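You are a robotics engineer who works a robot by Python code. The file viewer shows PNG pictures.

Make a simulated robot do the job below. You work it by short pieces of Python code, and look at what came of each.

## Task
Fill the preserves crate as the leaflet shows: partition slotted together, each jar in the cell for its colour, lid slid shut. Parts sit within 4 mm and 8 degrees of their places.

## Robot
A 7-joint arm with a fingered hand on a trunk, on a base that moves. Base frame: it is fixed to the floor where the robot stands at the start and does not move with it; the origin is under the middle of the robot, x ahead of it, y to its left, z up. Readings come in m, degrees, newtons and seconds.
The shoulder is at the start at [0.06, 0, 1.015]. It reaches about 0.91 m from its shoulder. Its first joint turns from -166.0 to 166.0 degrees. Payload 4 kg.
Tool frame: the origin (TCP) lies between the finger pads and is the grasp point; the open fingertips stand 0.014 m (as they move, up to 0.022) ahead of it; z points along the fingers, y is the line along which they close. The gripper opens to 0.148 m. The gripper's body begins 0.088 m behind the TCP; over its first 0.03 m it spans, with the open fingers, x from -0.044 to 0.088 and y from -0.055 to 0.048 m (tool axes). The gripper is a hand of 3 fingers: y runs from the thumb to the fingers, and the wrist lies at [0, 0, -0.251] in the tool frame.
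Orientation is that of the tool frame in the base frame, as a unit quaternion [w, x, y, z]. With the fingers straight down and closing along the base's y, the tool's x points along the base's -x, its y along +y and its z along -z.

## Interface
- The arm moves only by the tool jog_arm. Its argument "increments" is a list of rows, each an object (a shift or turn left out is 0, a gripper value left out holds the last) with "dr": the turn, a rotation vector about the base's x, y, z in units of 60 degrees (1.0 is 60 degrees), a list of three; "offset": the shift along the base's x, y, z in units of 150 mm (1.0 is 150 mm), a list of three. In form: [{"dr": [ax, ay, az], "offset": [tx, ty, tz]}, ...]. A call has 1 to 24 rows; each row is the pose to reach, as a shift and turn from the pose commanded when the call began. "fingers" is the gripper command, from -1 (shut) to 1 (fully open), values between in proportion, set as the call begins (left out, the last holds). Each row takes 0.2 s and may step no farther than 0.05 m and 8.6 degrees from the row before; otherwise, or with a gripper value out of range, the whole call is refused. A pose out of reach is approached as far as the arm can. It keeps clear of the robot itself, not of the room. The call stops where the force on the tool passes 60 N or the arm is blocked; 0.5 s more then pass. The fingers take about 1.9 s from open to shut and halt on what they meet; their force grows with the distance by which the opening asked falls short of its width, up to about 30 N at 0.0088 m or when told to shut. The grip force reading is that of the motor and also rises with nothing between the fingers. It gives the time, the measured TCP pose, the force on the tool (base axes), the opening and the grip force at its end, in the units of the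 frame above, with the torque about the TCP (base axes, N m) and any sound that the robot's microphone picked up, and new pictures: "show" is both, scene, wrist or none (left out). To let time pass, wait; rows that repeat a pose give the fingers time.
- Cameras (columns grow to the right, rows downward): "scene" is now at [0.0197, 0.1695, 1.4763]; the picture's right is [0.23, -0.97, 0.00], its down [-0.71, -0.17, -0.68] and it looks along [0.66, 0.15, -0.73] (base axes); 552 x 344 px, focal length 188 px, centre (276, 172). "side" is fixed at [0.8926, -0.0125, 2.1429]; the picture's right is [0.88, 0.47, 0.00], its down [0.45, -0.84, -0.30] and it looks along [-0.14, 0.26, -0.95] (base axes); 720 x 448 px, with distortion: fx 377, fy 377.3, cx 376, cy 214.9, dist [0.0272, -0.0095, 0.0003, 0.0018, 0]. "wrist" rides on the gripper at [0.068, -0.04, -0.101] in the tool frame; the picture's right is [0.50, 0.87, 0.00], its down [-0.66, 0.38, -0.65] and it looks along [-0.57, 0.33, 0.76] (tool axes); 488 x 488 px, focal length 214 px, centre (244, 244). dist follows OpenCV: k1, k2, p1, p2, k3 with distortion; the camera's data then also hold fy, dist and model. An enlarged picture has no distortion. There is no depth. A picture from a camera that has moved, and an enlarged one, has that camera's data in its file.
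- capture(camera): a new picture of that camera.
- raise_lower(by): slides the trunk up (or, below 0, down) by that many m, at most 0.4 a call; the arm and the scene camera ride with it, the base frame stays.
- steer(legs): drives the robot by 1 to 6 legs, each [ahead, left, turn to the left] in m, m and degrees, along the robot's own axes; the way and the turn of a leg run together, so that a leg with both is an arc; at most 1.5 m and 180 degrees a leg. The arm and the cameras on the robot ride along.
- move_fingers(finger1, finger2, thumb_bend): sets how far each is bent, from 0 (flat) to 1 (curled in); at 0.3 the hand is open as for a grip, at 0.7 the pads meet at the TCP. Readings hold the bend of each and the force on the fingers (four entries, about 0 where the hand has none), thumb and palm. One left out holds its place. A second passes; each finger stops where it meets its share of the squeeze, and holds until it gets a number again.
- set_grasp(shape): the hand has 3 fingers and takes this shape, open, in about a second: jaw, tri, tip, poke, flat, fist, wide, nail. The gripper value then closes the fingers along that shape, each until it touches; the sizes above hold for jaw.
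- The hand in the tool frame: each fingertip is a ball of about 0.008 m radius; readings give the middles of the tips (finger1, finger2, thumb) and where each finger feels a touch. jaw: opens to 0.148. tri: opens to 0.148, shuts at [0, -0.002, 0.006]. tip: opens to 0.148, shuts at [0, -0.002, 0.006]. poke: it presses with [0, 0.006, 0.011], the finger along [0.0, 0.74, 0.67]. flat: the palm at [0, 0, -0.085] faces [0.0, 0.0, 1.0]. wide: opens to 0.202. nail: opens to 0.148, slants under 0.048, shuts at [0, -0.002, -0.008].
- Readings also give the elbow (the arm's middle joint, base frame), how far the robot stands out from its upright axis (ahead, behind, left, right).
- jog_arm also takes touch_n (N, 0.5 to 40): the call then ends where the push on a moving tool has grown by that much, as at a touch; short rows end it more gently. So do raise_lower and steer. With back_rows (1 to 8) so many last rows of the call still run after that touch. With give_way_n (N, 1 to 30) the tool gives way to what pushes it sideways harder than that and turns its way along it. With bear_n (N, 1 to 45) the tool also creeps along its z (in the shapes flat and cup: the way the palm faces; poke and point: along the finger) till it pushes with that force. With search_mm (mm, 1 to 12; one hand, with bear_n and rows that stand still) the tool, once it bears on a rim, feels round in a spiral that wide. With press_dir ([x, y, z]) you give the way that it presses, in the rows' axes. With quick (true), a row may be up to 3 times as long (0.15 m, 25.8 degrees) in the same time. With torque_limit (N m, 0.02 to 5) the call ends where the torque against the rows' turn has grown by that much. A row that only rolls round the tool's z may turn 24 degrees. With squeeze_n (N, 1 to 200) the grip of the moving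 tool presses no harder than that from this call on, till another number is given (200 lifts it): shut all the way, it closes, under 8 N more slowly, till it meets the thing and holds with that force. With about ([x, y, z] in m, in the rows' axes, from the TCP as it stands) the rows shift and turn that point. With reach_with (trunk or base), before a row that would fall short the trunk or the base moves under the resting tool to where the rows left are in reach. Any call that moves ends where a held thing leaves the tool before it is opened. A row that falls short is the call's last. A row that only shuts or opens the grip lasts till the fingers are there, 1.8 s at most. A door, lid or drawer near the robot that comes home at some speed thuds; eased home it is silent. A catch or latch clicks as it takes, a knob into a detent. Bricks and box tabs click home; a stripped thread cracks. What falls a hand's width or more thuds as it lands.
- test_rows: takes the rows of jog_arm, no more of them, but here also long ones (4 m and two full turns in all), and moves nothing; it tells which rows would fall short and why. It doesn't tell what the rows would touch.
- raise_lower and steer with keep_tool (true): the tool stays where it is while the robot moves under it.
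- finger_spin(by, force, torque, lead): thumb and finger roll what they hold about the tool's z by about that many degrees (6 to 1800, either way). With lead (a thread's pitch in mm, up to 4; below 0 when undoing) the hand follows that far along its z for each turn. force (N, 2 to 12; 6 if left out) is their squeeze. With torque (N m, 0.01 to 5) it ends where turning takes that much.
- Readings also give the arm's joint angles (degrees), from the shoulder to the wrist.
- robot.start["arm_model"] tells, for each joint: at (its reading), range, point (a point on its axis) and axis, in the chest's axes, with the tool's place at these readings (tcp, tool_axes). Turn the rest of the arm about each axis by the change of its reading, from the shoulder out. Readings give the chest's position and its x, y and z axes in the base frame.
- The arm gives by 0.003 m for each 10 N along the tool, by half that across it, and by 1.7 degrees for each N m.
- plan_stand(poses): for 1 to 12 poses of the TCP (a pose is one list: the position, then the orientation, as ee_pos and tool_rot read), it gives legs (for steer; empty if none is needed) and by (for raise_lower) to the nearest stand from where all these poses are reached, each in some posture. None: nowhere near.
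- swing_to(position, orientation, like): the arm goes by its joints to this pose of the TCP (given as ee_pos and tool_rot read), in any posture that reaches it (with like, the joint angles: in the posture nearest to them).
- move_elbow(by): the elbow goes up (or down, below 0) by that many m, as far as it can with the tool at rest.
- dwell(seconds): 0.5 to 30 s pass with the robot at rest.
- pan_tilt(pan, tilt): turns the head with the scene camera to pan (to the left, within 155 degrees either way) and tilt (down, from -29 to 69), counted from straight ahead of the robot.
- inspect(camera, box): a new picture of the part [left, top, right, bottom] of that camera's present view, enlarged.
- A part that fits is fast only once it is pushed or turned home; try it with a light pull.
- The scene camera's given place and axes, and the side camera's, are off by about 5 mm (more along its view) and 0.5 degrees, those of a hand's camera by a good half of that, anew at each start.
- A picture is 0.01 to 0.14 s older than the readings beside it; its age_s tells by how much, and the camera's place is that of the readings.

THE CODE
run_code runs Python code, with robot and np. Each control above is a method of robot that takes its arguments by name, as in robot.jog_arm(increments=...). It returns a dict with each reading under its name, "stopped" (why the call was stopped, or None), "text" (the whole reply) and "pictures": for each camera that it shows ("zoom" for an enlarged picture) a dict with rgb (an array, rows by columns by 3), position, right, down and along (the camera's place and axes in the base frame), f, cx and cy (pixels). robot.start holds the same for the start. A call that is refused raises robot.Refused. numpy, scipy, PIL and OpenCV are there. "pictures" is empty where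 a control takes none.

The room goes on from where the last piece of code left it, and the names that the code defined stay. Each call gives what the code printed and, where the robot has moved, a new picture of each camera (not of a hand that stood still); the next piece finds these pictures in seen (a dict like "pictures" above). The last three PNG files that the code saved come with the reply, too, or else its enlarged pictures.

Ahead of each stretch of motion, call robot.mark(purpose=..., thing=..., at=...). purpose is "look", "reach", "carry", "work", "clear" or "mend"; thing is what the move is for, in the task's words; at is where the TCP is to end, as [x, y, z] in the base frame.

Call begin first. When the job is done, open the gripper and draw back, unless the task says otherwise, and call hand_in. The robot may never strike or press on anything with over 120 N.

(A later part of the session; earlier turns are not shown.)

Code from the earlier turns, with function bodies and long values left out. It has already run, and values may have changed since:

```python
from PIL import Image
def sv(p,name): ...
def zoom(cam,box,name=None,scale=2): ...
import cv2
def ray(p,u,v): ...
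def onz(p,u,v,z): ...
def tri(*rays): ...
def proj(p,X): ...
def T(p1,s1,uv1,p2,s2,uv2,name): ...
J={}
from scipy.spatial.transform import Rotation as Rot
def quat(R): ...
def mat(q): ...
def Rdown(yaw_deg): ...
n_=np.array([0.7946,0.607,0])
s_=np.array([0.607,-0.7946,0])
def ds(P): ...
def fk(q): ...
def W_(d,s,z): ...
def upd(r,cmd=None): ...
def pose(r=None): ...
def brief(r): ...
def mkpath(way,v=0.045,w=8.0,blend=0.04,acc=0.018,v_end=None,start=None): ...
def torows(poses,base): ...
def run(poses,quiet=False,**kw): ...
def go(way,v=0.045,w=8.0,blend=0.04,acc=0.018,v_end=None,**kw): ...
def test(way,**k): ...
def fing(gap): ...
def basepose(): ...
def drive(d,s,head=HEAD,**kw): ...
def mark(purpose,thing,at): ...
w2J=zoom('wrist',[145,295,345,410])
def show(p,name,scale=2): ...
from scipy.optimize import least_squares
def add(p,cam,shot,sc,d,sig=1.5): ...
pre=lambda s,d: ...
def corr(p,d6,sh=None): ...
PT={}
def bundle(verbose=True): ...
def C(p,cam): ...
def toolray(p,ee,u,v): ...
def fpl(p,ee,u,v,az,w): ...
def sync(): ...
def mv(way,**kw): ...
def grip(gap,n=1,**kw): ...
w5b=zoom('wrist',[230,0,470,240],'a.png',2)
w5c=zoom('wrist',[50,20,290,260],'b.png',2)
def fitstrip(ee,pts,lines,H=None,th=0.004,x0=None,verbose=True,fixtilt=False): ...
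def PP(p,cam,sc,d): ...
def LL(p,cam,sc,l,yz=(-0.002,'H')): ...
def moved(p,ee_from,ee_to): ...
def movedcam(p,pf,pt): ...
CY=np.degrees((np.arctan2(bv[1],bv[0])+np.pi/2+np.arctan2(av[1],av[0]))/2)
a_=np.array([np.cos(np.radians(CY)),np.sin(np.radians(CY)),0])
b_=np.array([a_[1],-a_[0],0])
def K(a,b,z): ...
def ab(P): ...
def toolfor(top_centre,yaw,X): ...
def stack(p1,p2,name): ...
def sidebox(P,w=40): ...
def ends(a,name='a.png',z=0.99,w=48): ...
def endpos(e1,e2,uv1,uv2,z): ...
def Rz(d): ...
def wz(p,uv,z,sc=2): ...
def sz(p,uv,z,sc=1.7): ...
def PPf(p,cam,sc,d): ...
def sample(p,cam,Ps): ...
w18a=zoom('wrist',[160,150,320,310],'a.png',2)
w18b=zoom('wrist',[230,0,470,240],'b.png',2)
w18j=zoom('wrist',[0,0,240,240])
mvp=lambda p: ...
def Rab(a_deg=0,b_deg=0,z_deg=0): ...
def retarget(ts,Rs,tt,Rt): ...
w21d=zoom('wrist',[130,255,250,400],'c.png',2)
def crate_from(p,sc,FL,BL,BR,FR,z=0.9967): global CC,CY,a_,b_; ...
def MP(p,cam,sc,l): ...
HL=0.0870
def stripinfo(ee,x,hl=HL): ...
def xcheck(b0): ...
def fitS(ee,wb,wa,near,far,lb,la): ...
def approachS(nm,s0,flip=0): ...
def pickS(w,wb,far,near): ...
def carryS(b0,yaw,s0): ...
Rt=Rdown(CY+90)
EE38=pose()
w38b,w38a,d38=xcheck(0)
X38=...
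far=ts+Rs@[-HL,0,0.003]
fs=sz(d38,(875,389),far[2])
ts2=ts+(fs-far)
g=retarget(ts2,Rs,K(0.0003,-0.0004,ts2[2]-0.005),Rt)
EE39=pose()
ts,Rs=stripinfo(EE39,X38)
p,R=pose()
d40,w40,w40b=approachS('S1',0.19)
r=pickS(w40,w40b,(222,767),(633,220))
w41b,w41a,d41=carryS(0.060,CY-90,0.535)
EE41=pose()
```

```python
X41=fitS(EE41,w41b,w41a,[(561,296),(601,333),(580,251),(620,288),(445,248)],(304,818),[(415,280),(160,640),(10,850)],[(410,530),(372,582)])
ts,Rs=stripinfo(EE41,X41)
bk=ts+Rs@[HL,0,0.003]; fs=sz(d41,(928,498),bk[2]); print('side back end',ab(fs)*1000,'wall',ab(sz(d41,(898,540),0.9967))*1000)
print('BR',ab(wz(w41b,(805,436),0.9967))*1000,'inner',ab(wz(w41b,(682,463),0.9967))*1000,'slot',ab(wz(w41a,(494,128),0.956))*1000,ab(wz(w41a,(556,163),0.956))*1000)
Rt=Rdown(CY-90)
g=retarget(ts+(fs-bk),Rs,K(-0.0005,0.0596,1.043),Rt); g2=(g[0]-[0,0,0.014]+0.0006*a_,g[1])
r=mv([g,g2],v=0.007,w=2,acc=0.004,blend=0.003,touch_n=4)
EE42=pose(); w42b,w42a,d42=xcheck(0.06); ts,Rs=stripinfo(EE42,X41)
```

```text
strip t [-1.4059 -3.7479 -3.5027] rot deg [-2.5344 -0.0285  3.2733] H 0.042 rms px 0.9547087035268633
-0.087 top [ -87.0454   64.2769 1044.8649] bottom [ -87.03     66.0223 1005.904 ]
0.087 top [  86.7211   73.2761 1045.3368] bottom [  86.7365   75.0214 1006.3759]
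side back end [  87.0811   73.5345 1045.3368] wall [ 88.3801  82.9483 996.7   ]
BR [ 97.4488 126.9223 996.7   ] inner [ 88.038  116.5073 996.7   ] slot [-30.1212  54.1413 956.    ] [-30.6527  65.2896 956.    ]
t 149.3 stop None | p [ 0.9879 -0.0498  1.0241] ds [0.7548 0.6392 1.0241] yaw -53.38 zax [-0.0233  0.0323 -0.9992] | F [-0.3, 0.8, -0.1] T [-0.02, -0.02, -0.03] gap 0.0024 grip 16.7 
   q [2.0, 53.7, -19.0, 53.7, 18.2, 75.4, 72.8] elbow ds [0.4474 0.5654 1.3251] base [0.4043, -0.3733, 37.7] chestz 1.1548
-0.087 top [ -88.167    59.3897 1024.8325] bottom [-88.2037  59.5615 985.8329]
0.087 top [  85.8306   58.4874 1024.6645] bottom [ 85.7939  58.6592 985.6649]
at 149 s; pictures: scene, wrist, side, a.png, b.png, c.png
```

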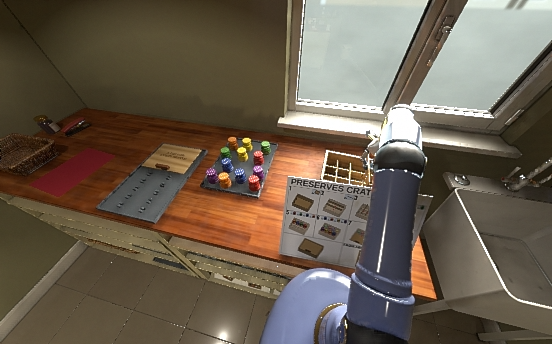

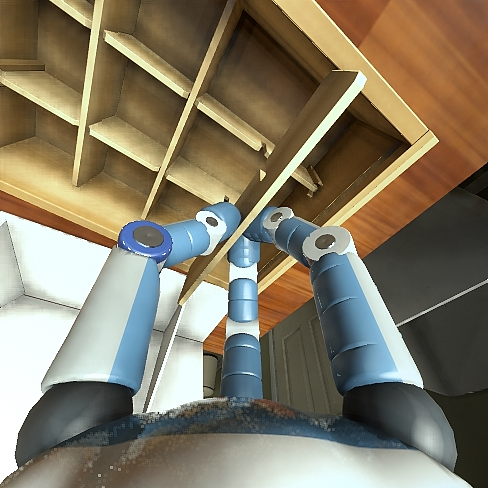

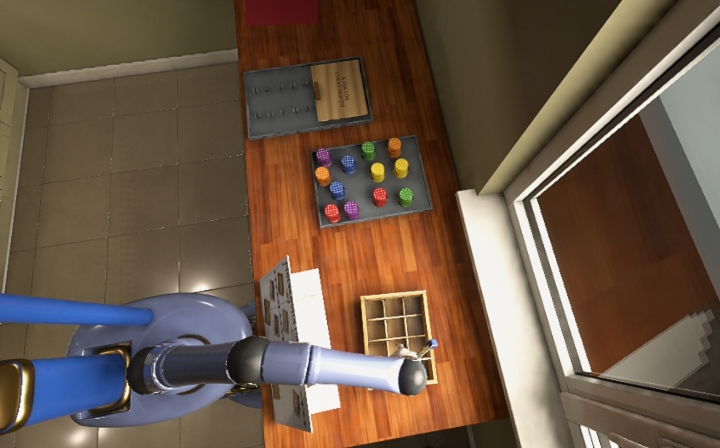

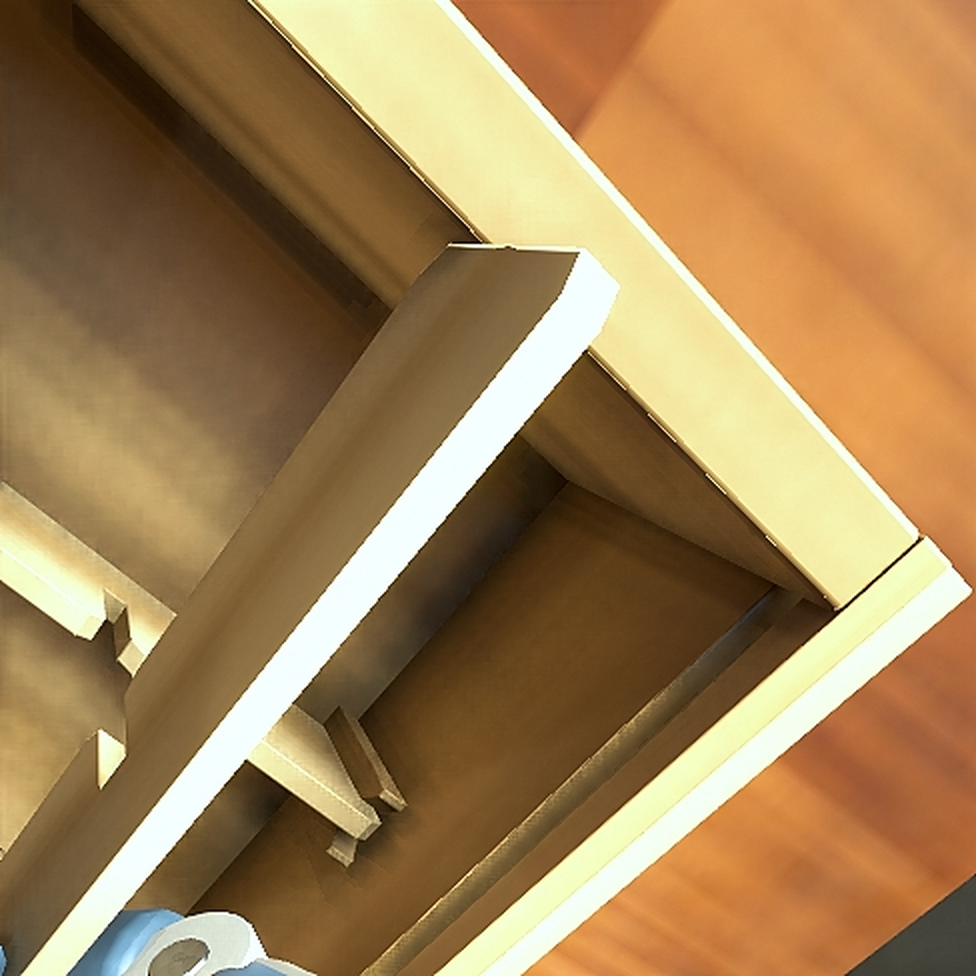

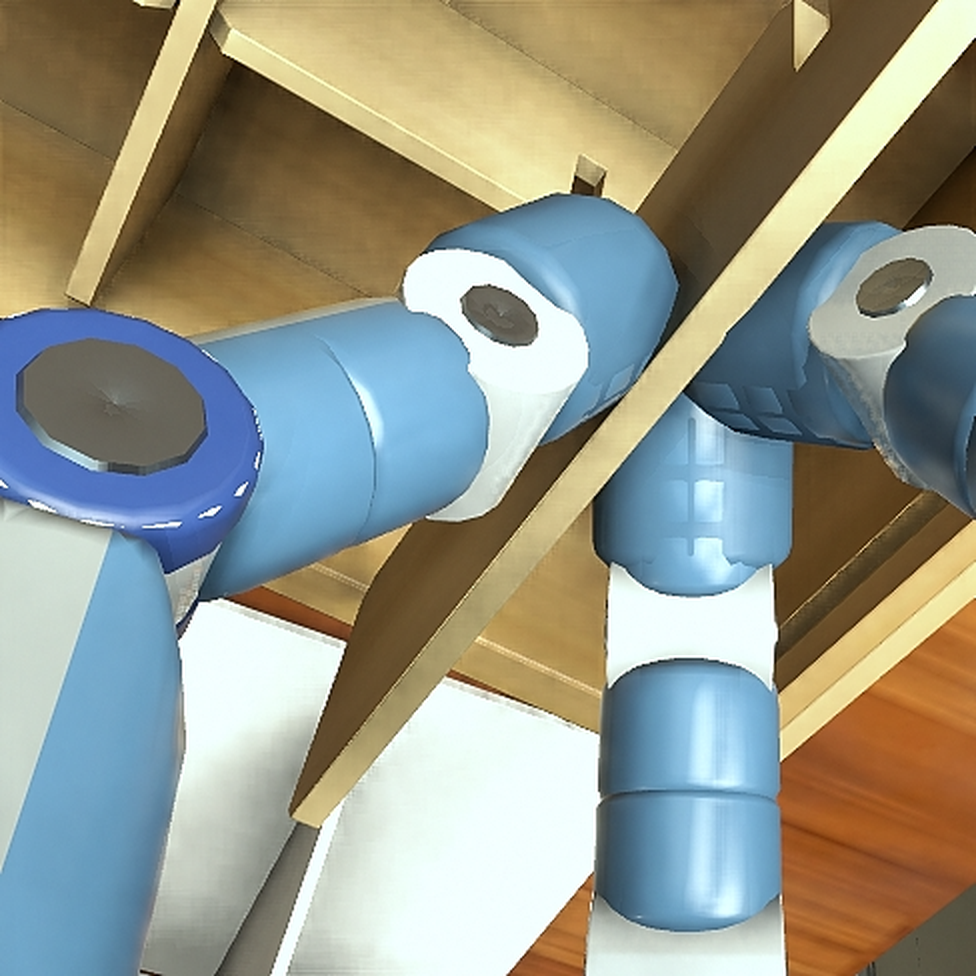

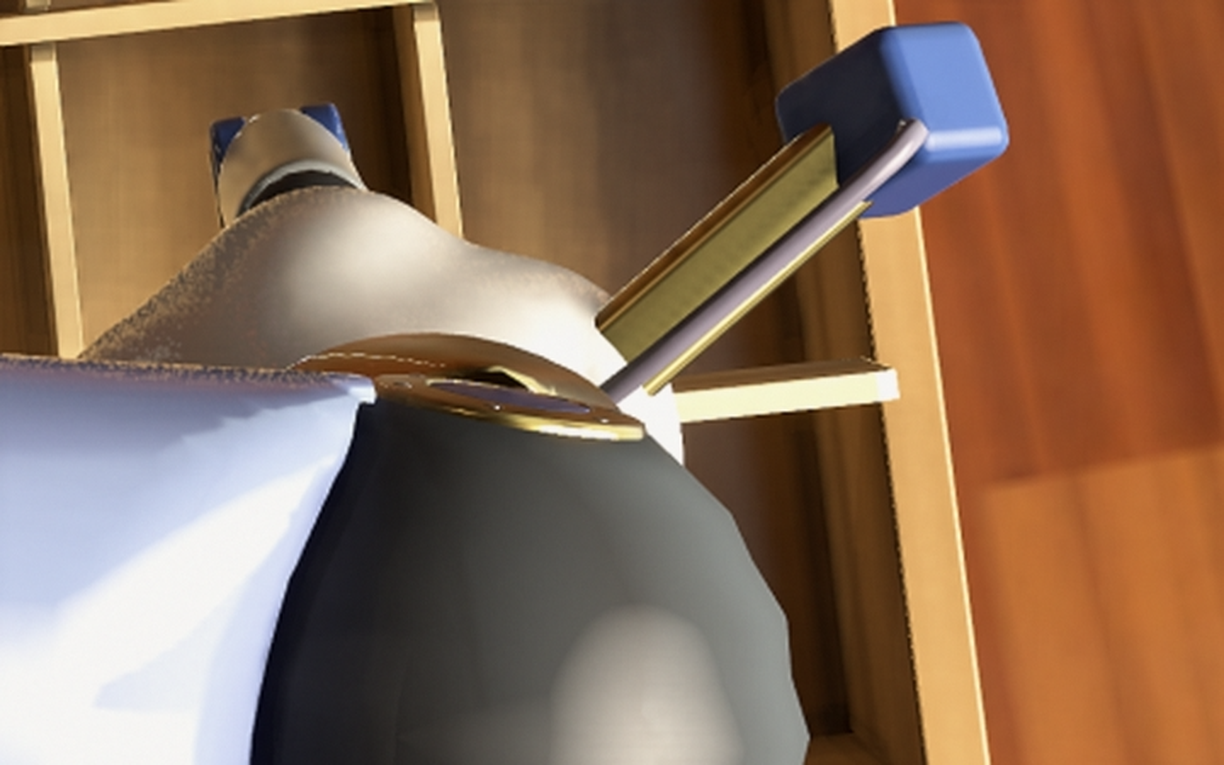

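```python
bk=ts+Rs@[HL,0,0.003]; fs=ab(sz(d42,(899,383),bk[2])); wl=ab(sz(d42,(884,415),0.9967)); print('side back end',fs*1000,'wall',wl*1000)
print('wrist',ab(wz(w42b,(449,243),0.9887))*1000,'wall',ab(wz(w42b,(484,240),0.9967))*1000,'slot',ab(wz(w42b,(86,628),0.956))*1000)
gap=wl[0]-fs[0]; sh=np.clip(gap-0.0003,0,0.0025); print(gap,sh)
g=retarget(ts,Rs,ts+sh*a_+(0.0596-fs[1])*b_+[0,0,0.0005],Rab(b_deg=0.8)@Rt)
g2=retarget(ts,Rs,ts+sh*a_+(0.0596-fs[1])*b_+[0,0,-0.012],Rab(b_deg=0.8)@Rt)
g3=retarget(ts,Rs,ts+(sh-0.0002)*a_+(0.0596-fs[1])*b_+[0,0,-0.028],Rt)
r=mv([g,g2,g3,(g3[0]-[0,0,ts[2]-0.028-0.9535],g3[1])],v=0.005,w=1.5,acc=0.0012,v_end=0.002,blend=0.0008,touch_n=4)
EE43=pose(); ts,Rs=stripinfo(EE43,X41); w43b,w43a,d43=xcheck(0.06)
```

```text
side back end [  87.7669   59.4253 1024.6645] wall [ 88.6352  65.5885 996.7   ]
wrist [ 85.6125  58.5939 988.7   ] wall [ 86.4446  59.2975 996.7   ] slot [ 27.4133  55.5321 956.    ]
0.0008683787647488228 0.0005683787647488229
t 153.8 stop stopped in row 18: the force on the tool changed by as much as was asked; the commanded pose now lies on the row's line, as far along as the tool got | p [ 0.9888 -0.05    0.9522] ds [0.7554 0.6399 0.9522] yaw -53.74 zax [-0.0263  0.0419 -0.9988] | F [-1.6, -0.4, 1.6] T [0.0, -0.05, -0.01] gap 0.0027 grip 15.9 
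   q [2.2, 58.0, -17.8, 58.3, 19.6, 66.5, 71.6] elbow ds [0.4547 0.5648 1.3038] base [0.4043, -0.3733, 37.7] chestz 1.1547
-0.087 top [-87.5019  59.4885 952.7504] bottom [-87.4443  59.2836 913.751 ]
0.087 top [ 86.4978  59.6975 953.0064] bottom [ 86.5554  59.4925 914.007 ]
at 154 s; pictures: scene, wrist, side, a.png, b.png, c.png
```

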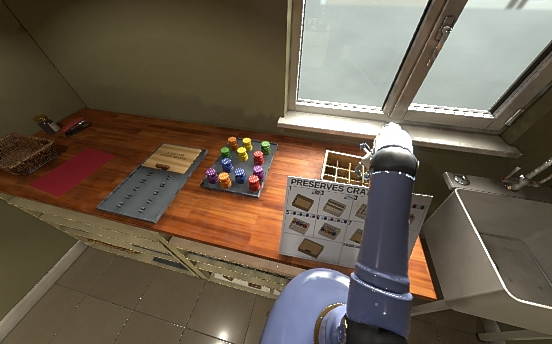

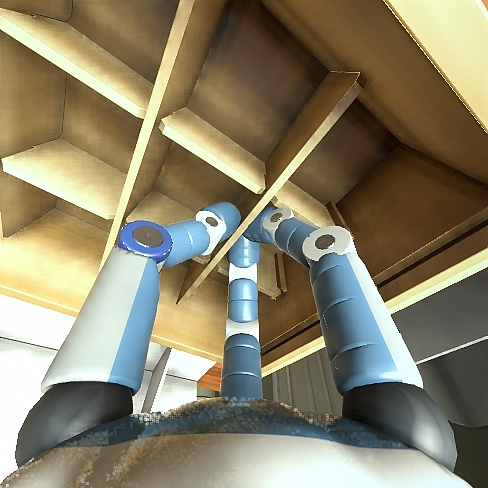

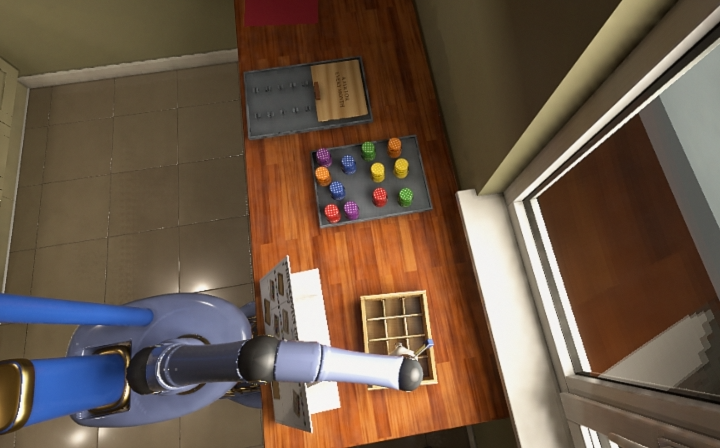

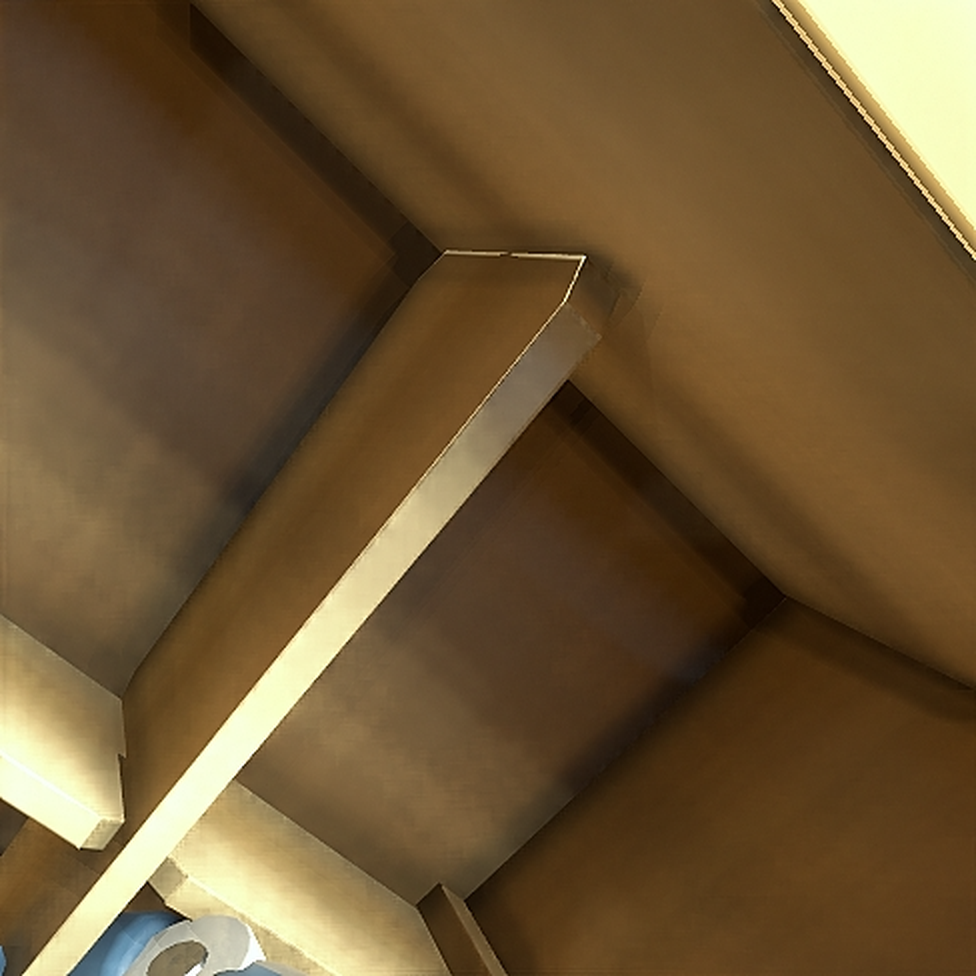

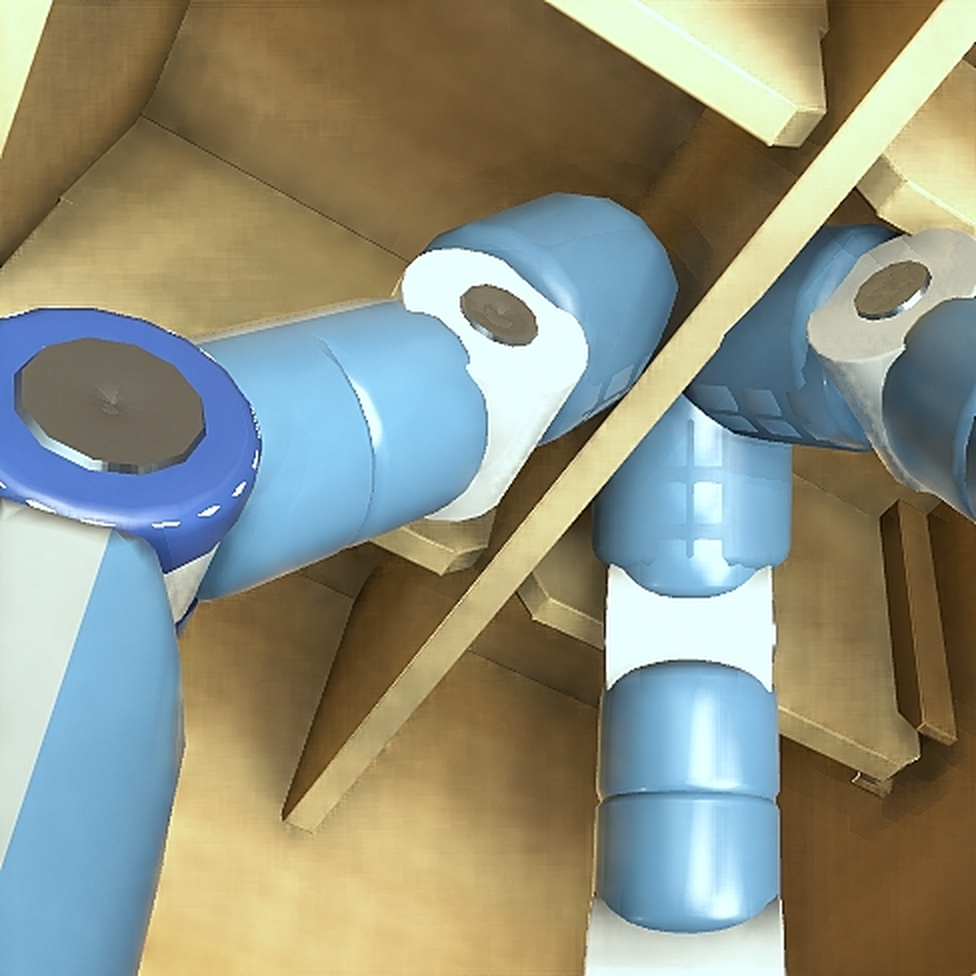

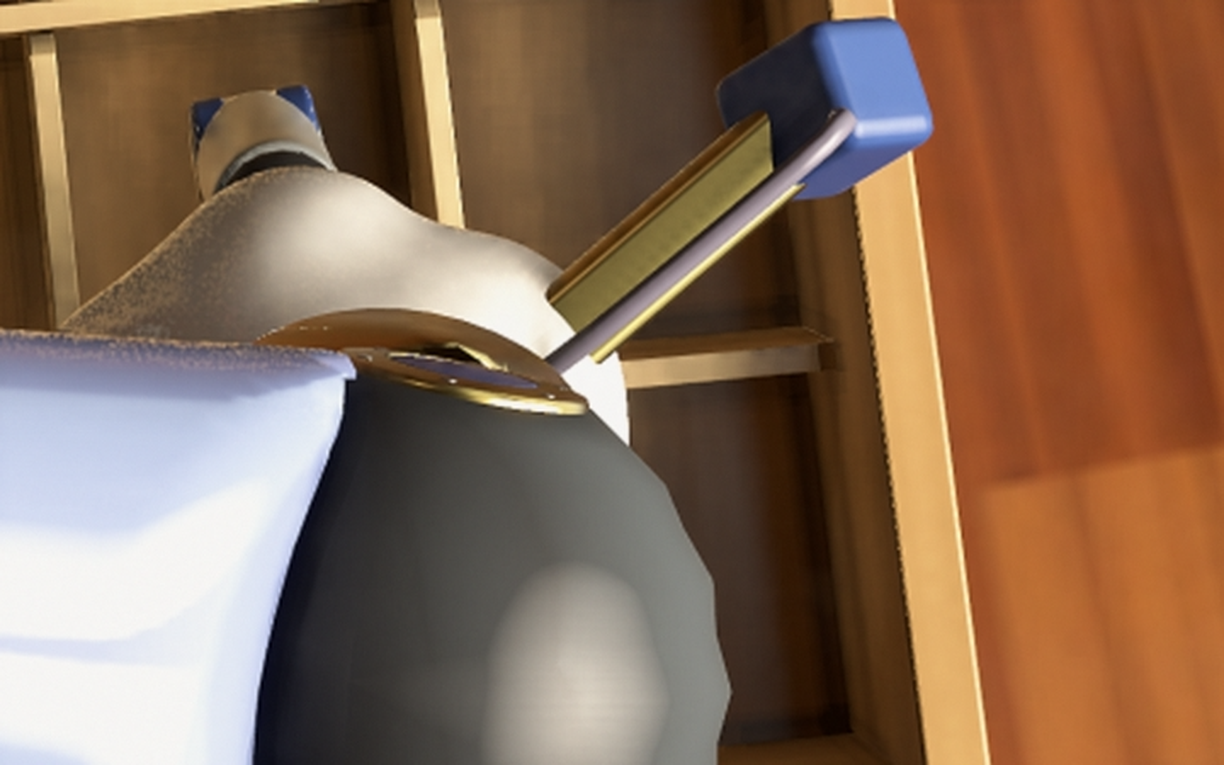

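```python
s=bundle(False)
JP={k:PT[k].copy() for k in J}
JP['greenB']=PT['greenB'].copy()
for k in JP: print(k,ds(JP[k]))
c=PT['blueB']
print('lid r',[round(float(np.linalg.norm(wz(w5c,uv,c[2])-c)),4) for uv in [(241,210),(330,110),(420,421),(300,360),(260,150)]])
# rectified side views of jars
def rect(p,cam,c,name,sc=8000):
    q=C(p,cam); d=c-q['position']; d[2]=0; d/=np.linalg.norm(d); t=np.array([-d[1],d[0],0])
    us=np.arange(-0.035,0.035,1/sc); zs=np.arange(0.99,0.90,-1/sc)
    Ps=c[None,None,:]*[1,1,0]+us[None,:,None]*t+zs[:,None,None]*np.array([0,0,1.])
    D=Ps-q['position']; z=D@q['along']; u=q['cx']+q['f']*(D@q['right'])/z-.5; v=q['cy']+q['f']*(D@q['down'])/z-.5
    im=cv2.remap(np.asarray(p['rgb']),u.astype(np.float32),v.astype(np.float32),cv2.INTER_CUBIC)
    im=np.clip(im.astype(float)*1.6,0,255).astype(np.uint8)
    for zz in np.arange(0.91,0.99,0.01): y=int((0.99-zz)*sc); cv2.line(im,(0,y),(25,y),(255,255,255),1); cv2.putText(im,'%d'%round(zz*1000),(27,y+4),0,0.4,(255,255,255))
    for uu in np.arange(-0.03,0.031,0.005): x=int((uu+0.035)*sc); cv2.line(im,(x,0),(x,15),(255,255,255),1); cv2.putText(im,'%d'%round(uu*1000),(x-8,28),0,0.4,(255,255,255))
    return im
Image.fromarray(np.hstack([rect(w21d,'wrist',PT['redA'],''),rect(w2J,'wrist',PT['greenA'],'')])).save('a.png')
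```

```text
purpleA [ 0.6158 -0.0545  0.9773]
orangeA [0.6042 0.0132 0.9771]
blueA [ 0.6973 -0.0144  0.9778]
blueB [0.6454 0.0739 0.9772]
redA [0.6185 0.1513 0.9771]
purpleB [0.6828 0.1515 0.977 ]
greenA [ 0.773  -0.0542  0.9779]
orangeB [ 0.8661 -0.0529  0.978 ]
yellowA [0.7925 0.0302 0.9775]
yellowB [0.8749 0.0284 0.9783]
redB [0.7845 0.1208 0.9774]
greenB [0.8696 0.1361 0.978 ]
lid r [0.0207, 0.0212, 0.0225, 0.0208, 0.0207]
at 154 s; pictures: a.png
```

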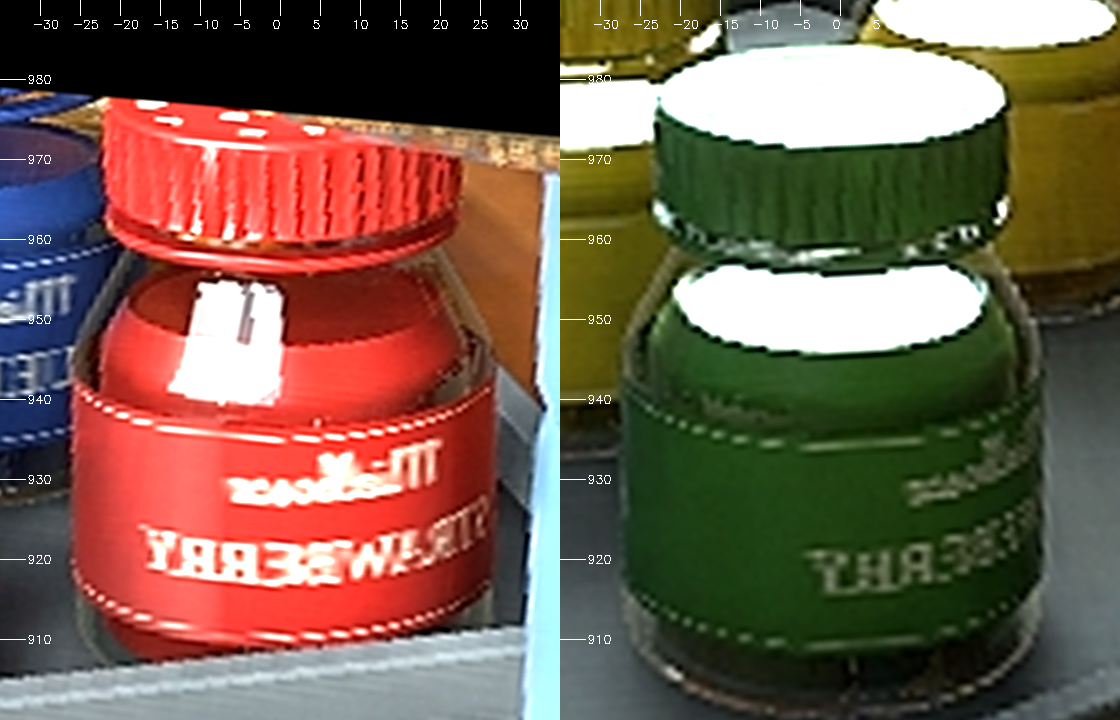

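```python
from scipy import ndimage as ndi
def projN(q,Ps):
    D=np.asarray(Ps)-q['position']; z=D@q['along']; return np.stack([q['cx']+q['f']*(D@q['right'])/z,q['cy']+q['f']*(D@q['down'])/z],-1)
def warp(p,cam,c,ex,ey,half,res):
    q=C(p,cam); t=np.arange(-half,half+1e-9,res)
    Ps=c+t[None,:,None]*ex+t[:,None,None]*ey; uv=projN(q,Ps)-.5
    return cv2.remap(np.asarray(p['rgb']),uv[...,0].astype(np.float32),uv[...,1].astype(np.float32),cv2.INTER_LINEAR),t
PITCH=0.0080
def lidfit(p,cam,c,up=np.array([0,0,1.]),free=False,dbg=None,pitch=None):
    """centre (and, if free, normal and depth) of a lid near c from its dots"""
    pitch=pitch or PITCH
    ex=np.cross(up,[0,1.,0]); ex/=np.linalg.norm(ex); ey=np.cross(ex,up); res=0.0001
    im,t=warp(p,cam,c,ex,ey,0.028,res); f=im.astype(float)
    g=ndi.gaussian_filter(f.min(2),1.5); th=g-ndi.grey_opening(g,size=(47,47))
    rr=np.hypot(*np.meshgrid(t,t)); lvl=np.percentile(th[rr<0.014],93)
    lab,n=ndi.label(th>0.5*lvl); cs=[]
    for i,sl in enumerate(ndi.find_objects(lab)):
        m=lab[sl]==i+1; A=m.sum()*res*res
        if not 4.5e-6<A<14e-6: continue
        yy,xx=np.nonzero(m); cv=np.linalg.eigvalsh(np.cov(xx,yy))
        if cv[1]/cv[0]>1.5: continue
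        pt=np.array([t[0]+(xx.mean()+sl[1].start)*res,t[0]+(yy.mean()+sl[0].start)*res])
        if np.linalg.norm(pt)<0.023: cs.append(pt)
    cs=np.array(cs); assert len(cs)>=5,'too few dots %d'%len(cs)
    dv=(cs[:,None]-cs[None]).reshape(-1,2); dn=np.linalg.norm(dv,axis=1); dv=dv[(dn>pitch*.8)&(dn<pitch*1.2)]
    ang=np.angle(np.exp(4j*np.arctan2(dv[:,1],dv[:,0])).sum())/4; pm=np.median(np.linalg.norm(dv,axis=1))
    Rm=np.array([[np.cos(ang),np.sin(ang)],[-np.sin(ang),np.cos(ang)]]); u=cs@Rm.T/pm
    ph=np.angle(np.exp(2j*np.pi*u).sum(0))/(2*np.pi); ij=np.round(u-ph); ok=np.linalg.norm(u-ph-ij,axis=1)<0.17
    ij,cs=ij[ok],cs[ok]
    best=min(((np.sum(np.linalg.norm(ij-[i,j],axis=1)>2.05)*3+np.linalg.norm(ph+[i,j])*1.0),i,j) for i in (-1,0,1) for j in (-1,0,1)); ij=ij-best[1:]
    keep=np.linalg.norm(ij,axis=1)<2.05; ij,cs=ij[keep],cs[keep]
    q=C(p,cam); uv=projN(q,c+cs[:,:1]*ex+cs[:,1:]*ey); B=np.c_[ex,ey,up]
    def mdl(x):
        R=Rot.from_rotvec(x[3]*ex+x[4]*ey).as_matrix()@B; ca,sa=np.cos(x[5]),np.sin(x[5])
        L=np.c_[ca*ij[:,0]-sa*ij[:,1],sa*ij[:,0]+ca*ij[:,1],np.zeros(len(ij))]*x[6]
        return c+B@x[:3],R,c+B@x[:3]+L@R.T
    def fn(x):
        e=(projN(q,mdl(x)[2])-uv).ravel()
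        return np.r_[e,(x[6]-pitch)*1e6] if free else np.r_[e,x[2]*1e6,x[3]*1e4,x[4]*1e4]
    s=least_squares(fn,[0,0,0,0,0,ang,pitch],x_scale=[1e-3]*3+[1e-2]*3+[1e-4],loss='soft_l1',f_scale=0.5); cc,R,_=mdl(s.x)
    if dbg:
        v=im.copy()
        for pt in cs: cv2.circle(v,tuple(int(round(k)) for k in (pt-t[0])/res),5,(0,0,0),-1)
        o=(np.array([(cc-c)@ex,(cc-c)@ey])-t[0])/res; cv2.circle(v,(int(o[0]),int(o[1])),220,(0,255,255),2); dbg.append(v)
    return dict(c=cc,up=R[:,2],n=len(ij),rms=float(np.sqrt(np.mean(s.fun[:2*len(ij)]**2))),pitch=s.x[6])
dbg=[None]
for p,k in [(w5c,'blueB'),(w5c,'redA'),(w5c,'purpleB'),(w5b,'yellowB'),(w18j,'yellowA'),(w18j,'orangeB'),(w18b,'blueB'),(w18a,'purpleA')]:
    o=lidfit(p,'wrist',JP[k]+[0.002,-0.002,0],dbg=dbg); print(k,(o['c']-JP[k])*1000,o['n'],round(o['rms'],2),round(o['pitch']*1000,3))
Image.fromarray(np.vstack([np.hstack(dbg[1:5]),np.hstack(dbg[5:9])])).resize((1400,700)).save('a.png')
```

```text
blueB [0.613  0.0178 0.    ] 13 0.06 8.47
redA [ 0.6365 -0.169   0.    ] 13 0.05 8.485
purpleB [ 0.745  -0.5247  0.    ] 13 0.05 8.493
yellowB [0.6605 0.6861 0.    ] 13 0.06 8.435
yellowA [-0.8412  0.6855  0.    ] 13 0.07 8.49
orangeB [-0.7807  1.1965  0.    ] 13 0.07 8.467
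blueB [-1.3916 -0.1499  0.    ] 13 0.06 8.532
purpleA [-2.7714  1.295   0.    ] 13 0.06 8.544
at 154 s; pictures: a.png
```

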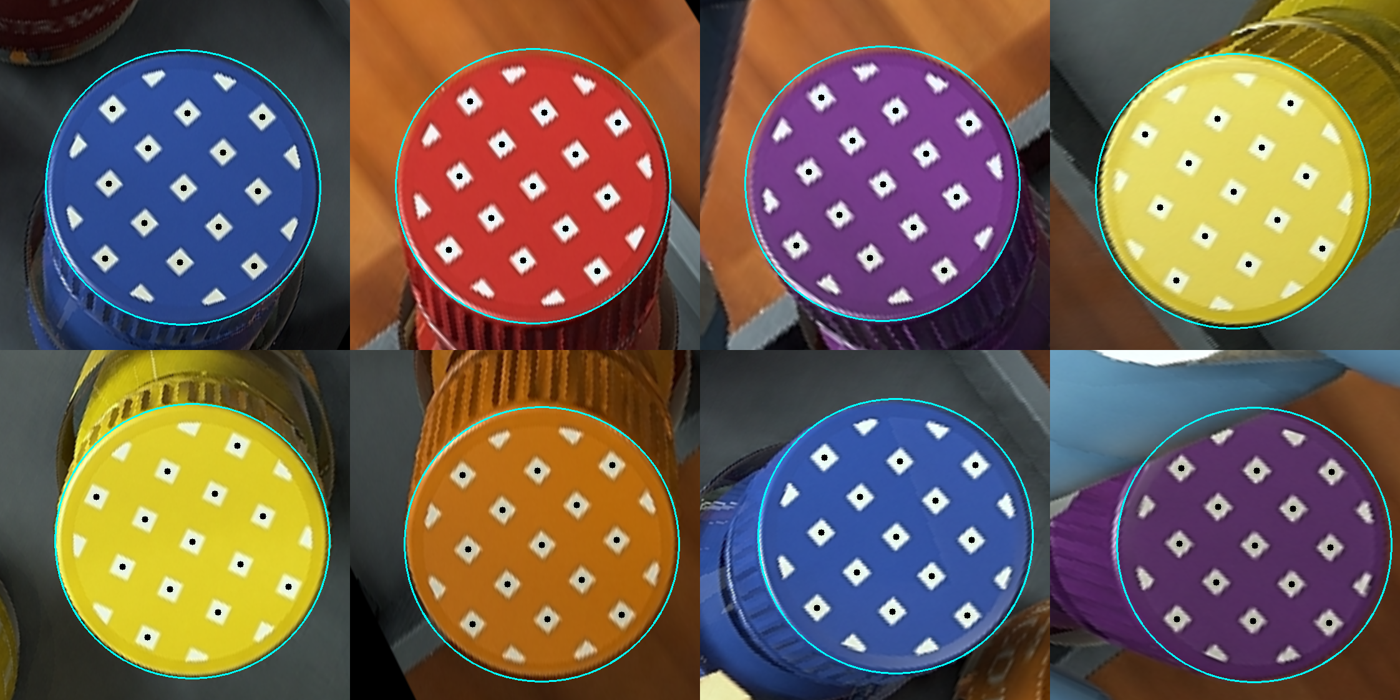

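```python
import inspect as _i
PITCH=0.00847
p,R=pose()
mark('clear','cross strip of the partition',p+[0,0,.085])
grip(0.012)
p,R=pose()
mv([(p+[0,0,.04],R),(p+[0,0,.085]-0.01*s_,R)],v=.03,acc=.012,blend=.02)
pc=zoom('side',[350,282,450,398],'c.png',1.7)
ps=robot.capture(camera='side')['pictures']['side']; show(ps,'side.png',2)
pw=robot.capture(camera='wrist')['pictures']['wrist']; show(pw,'w.png',2)
```

```text
t 155.2 stop None | p [ 0.9886 -0.0494  0.9516] ds [0.7556 0.6393 0.9516] yaw -53.74 zax [-0.027   0.0438 -0.9987] | F [-2.0, -1.5, 2.0] T [0.01, -0.1, -0.02] gap 0.0124 grip 0.2 
   q [2.2, 57.9, -17.8, 58.4, 19.6, 66.5, 71.6] elbow ds [0.4547 0.5648 1.3038] base [0.4043, -0.3733, 37.7] chestz 1.1548
   tips [[0.0062, 0.0069, 0.0029], [-0.0104, 0.0061, 0.0052], [0.0001, -0.0145, 0.0062]] ff [3.9, 0.0, 0.1, 0.1, 0.1, 0.0]
t 156.7 stop None | p [ 0.981  -0.041   1.0367] ds [0.7546 0.628  1.0367] yaw -53.74 zax [-0.027   0.0438 -0.9987] | F [0.3, -0.2, 0.5] T [0.03, 0.0, -0.02] gap 0.013 grip 0.0 
   q [1.4, 52.6, -18.7, 53.5, 18.1, 76.5, 74.1] elbow ds [0.4431 0.5622 1.3308] base [0.4043, -0.3733, 37.7] chestz 1.1547
at 157 s; pictures: scene, wrist, side, c.png, side.png, w.png
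```

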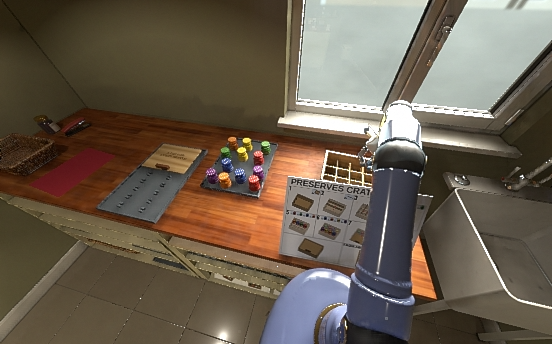

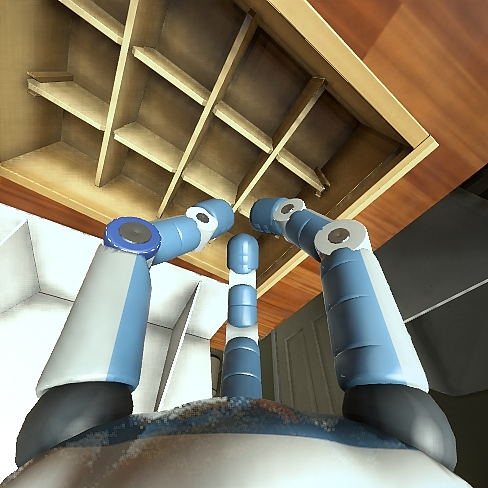

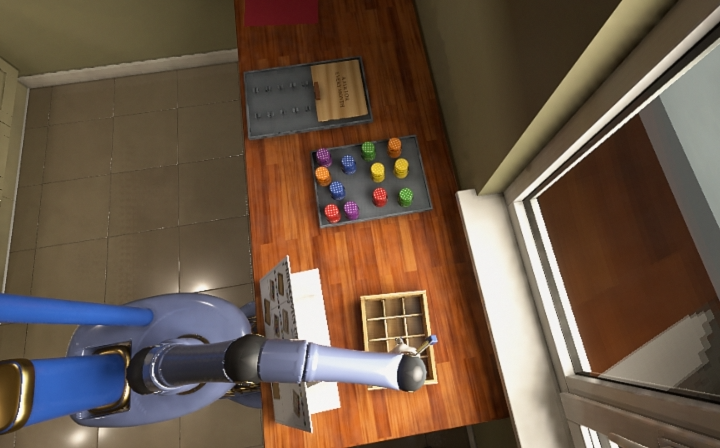

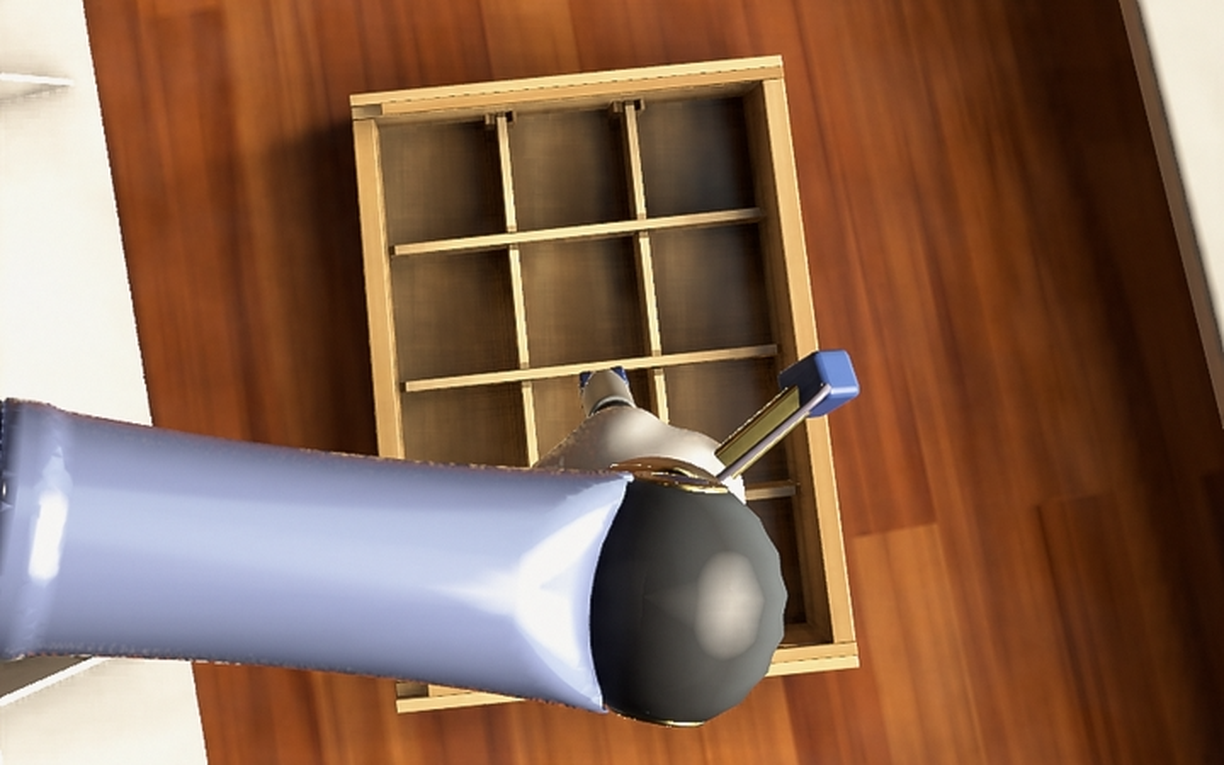

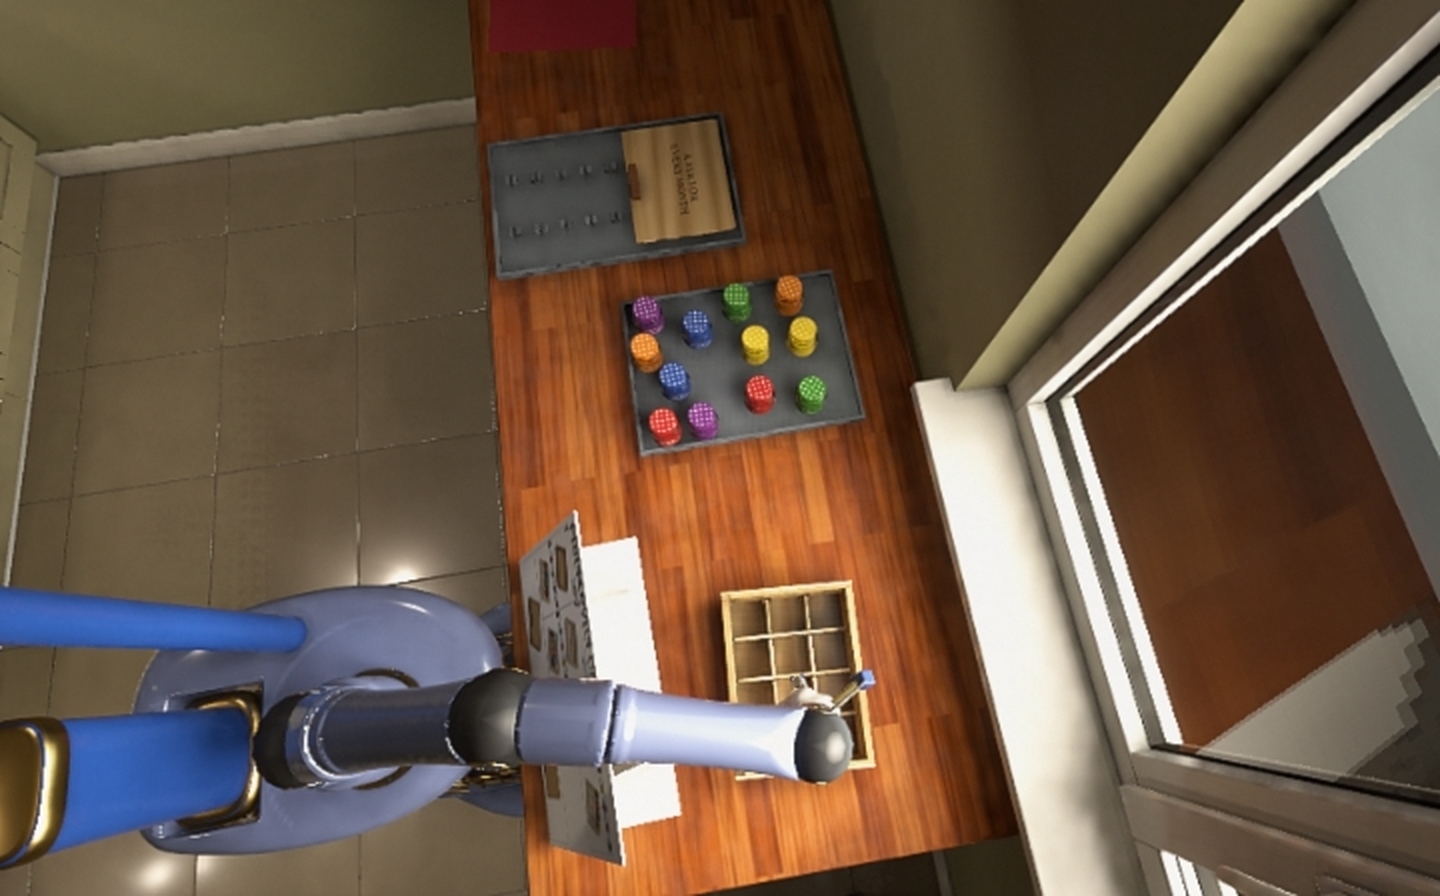

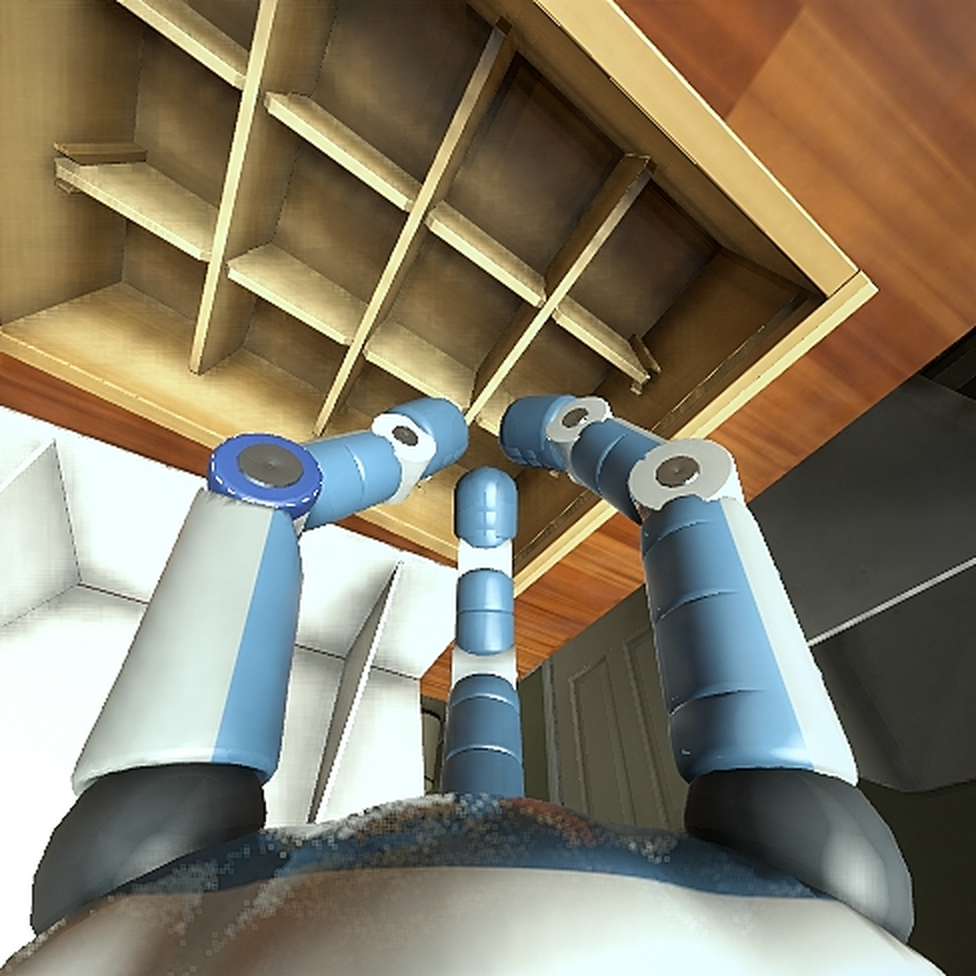

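```python
crate_from(pc,1.7,(350,95),(780,56),(859,667),(397,714))
pj=zoom('scene',[200,135,280,200],'j1.png',2)
pj2=zoom('side',[305,130,435,230],'j2.png',1.7)
print(pj['rgb'].shape)
```

```text
crate shift [-0.3185 -0.3544] turn 0.004585258424889105 size 0.19537770658988662 0.25576390946086547
(344, 552, 3)
at 157 s; pictures: j1.png, j2.png
```

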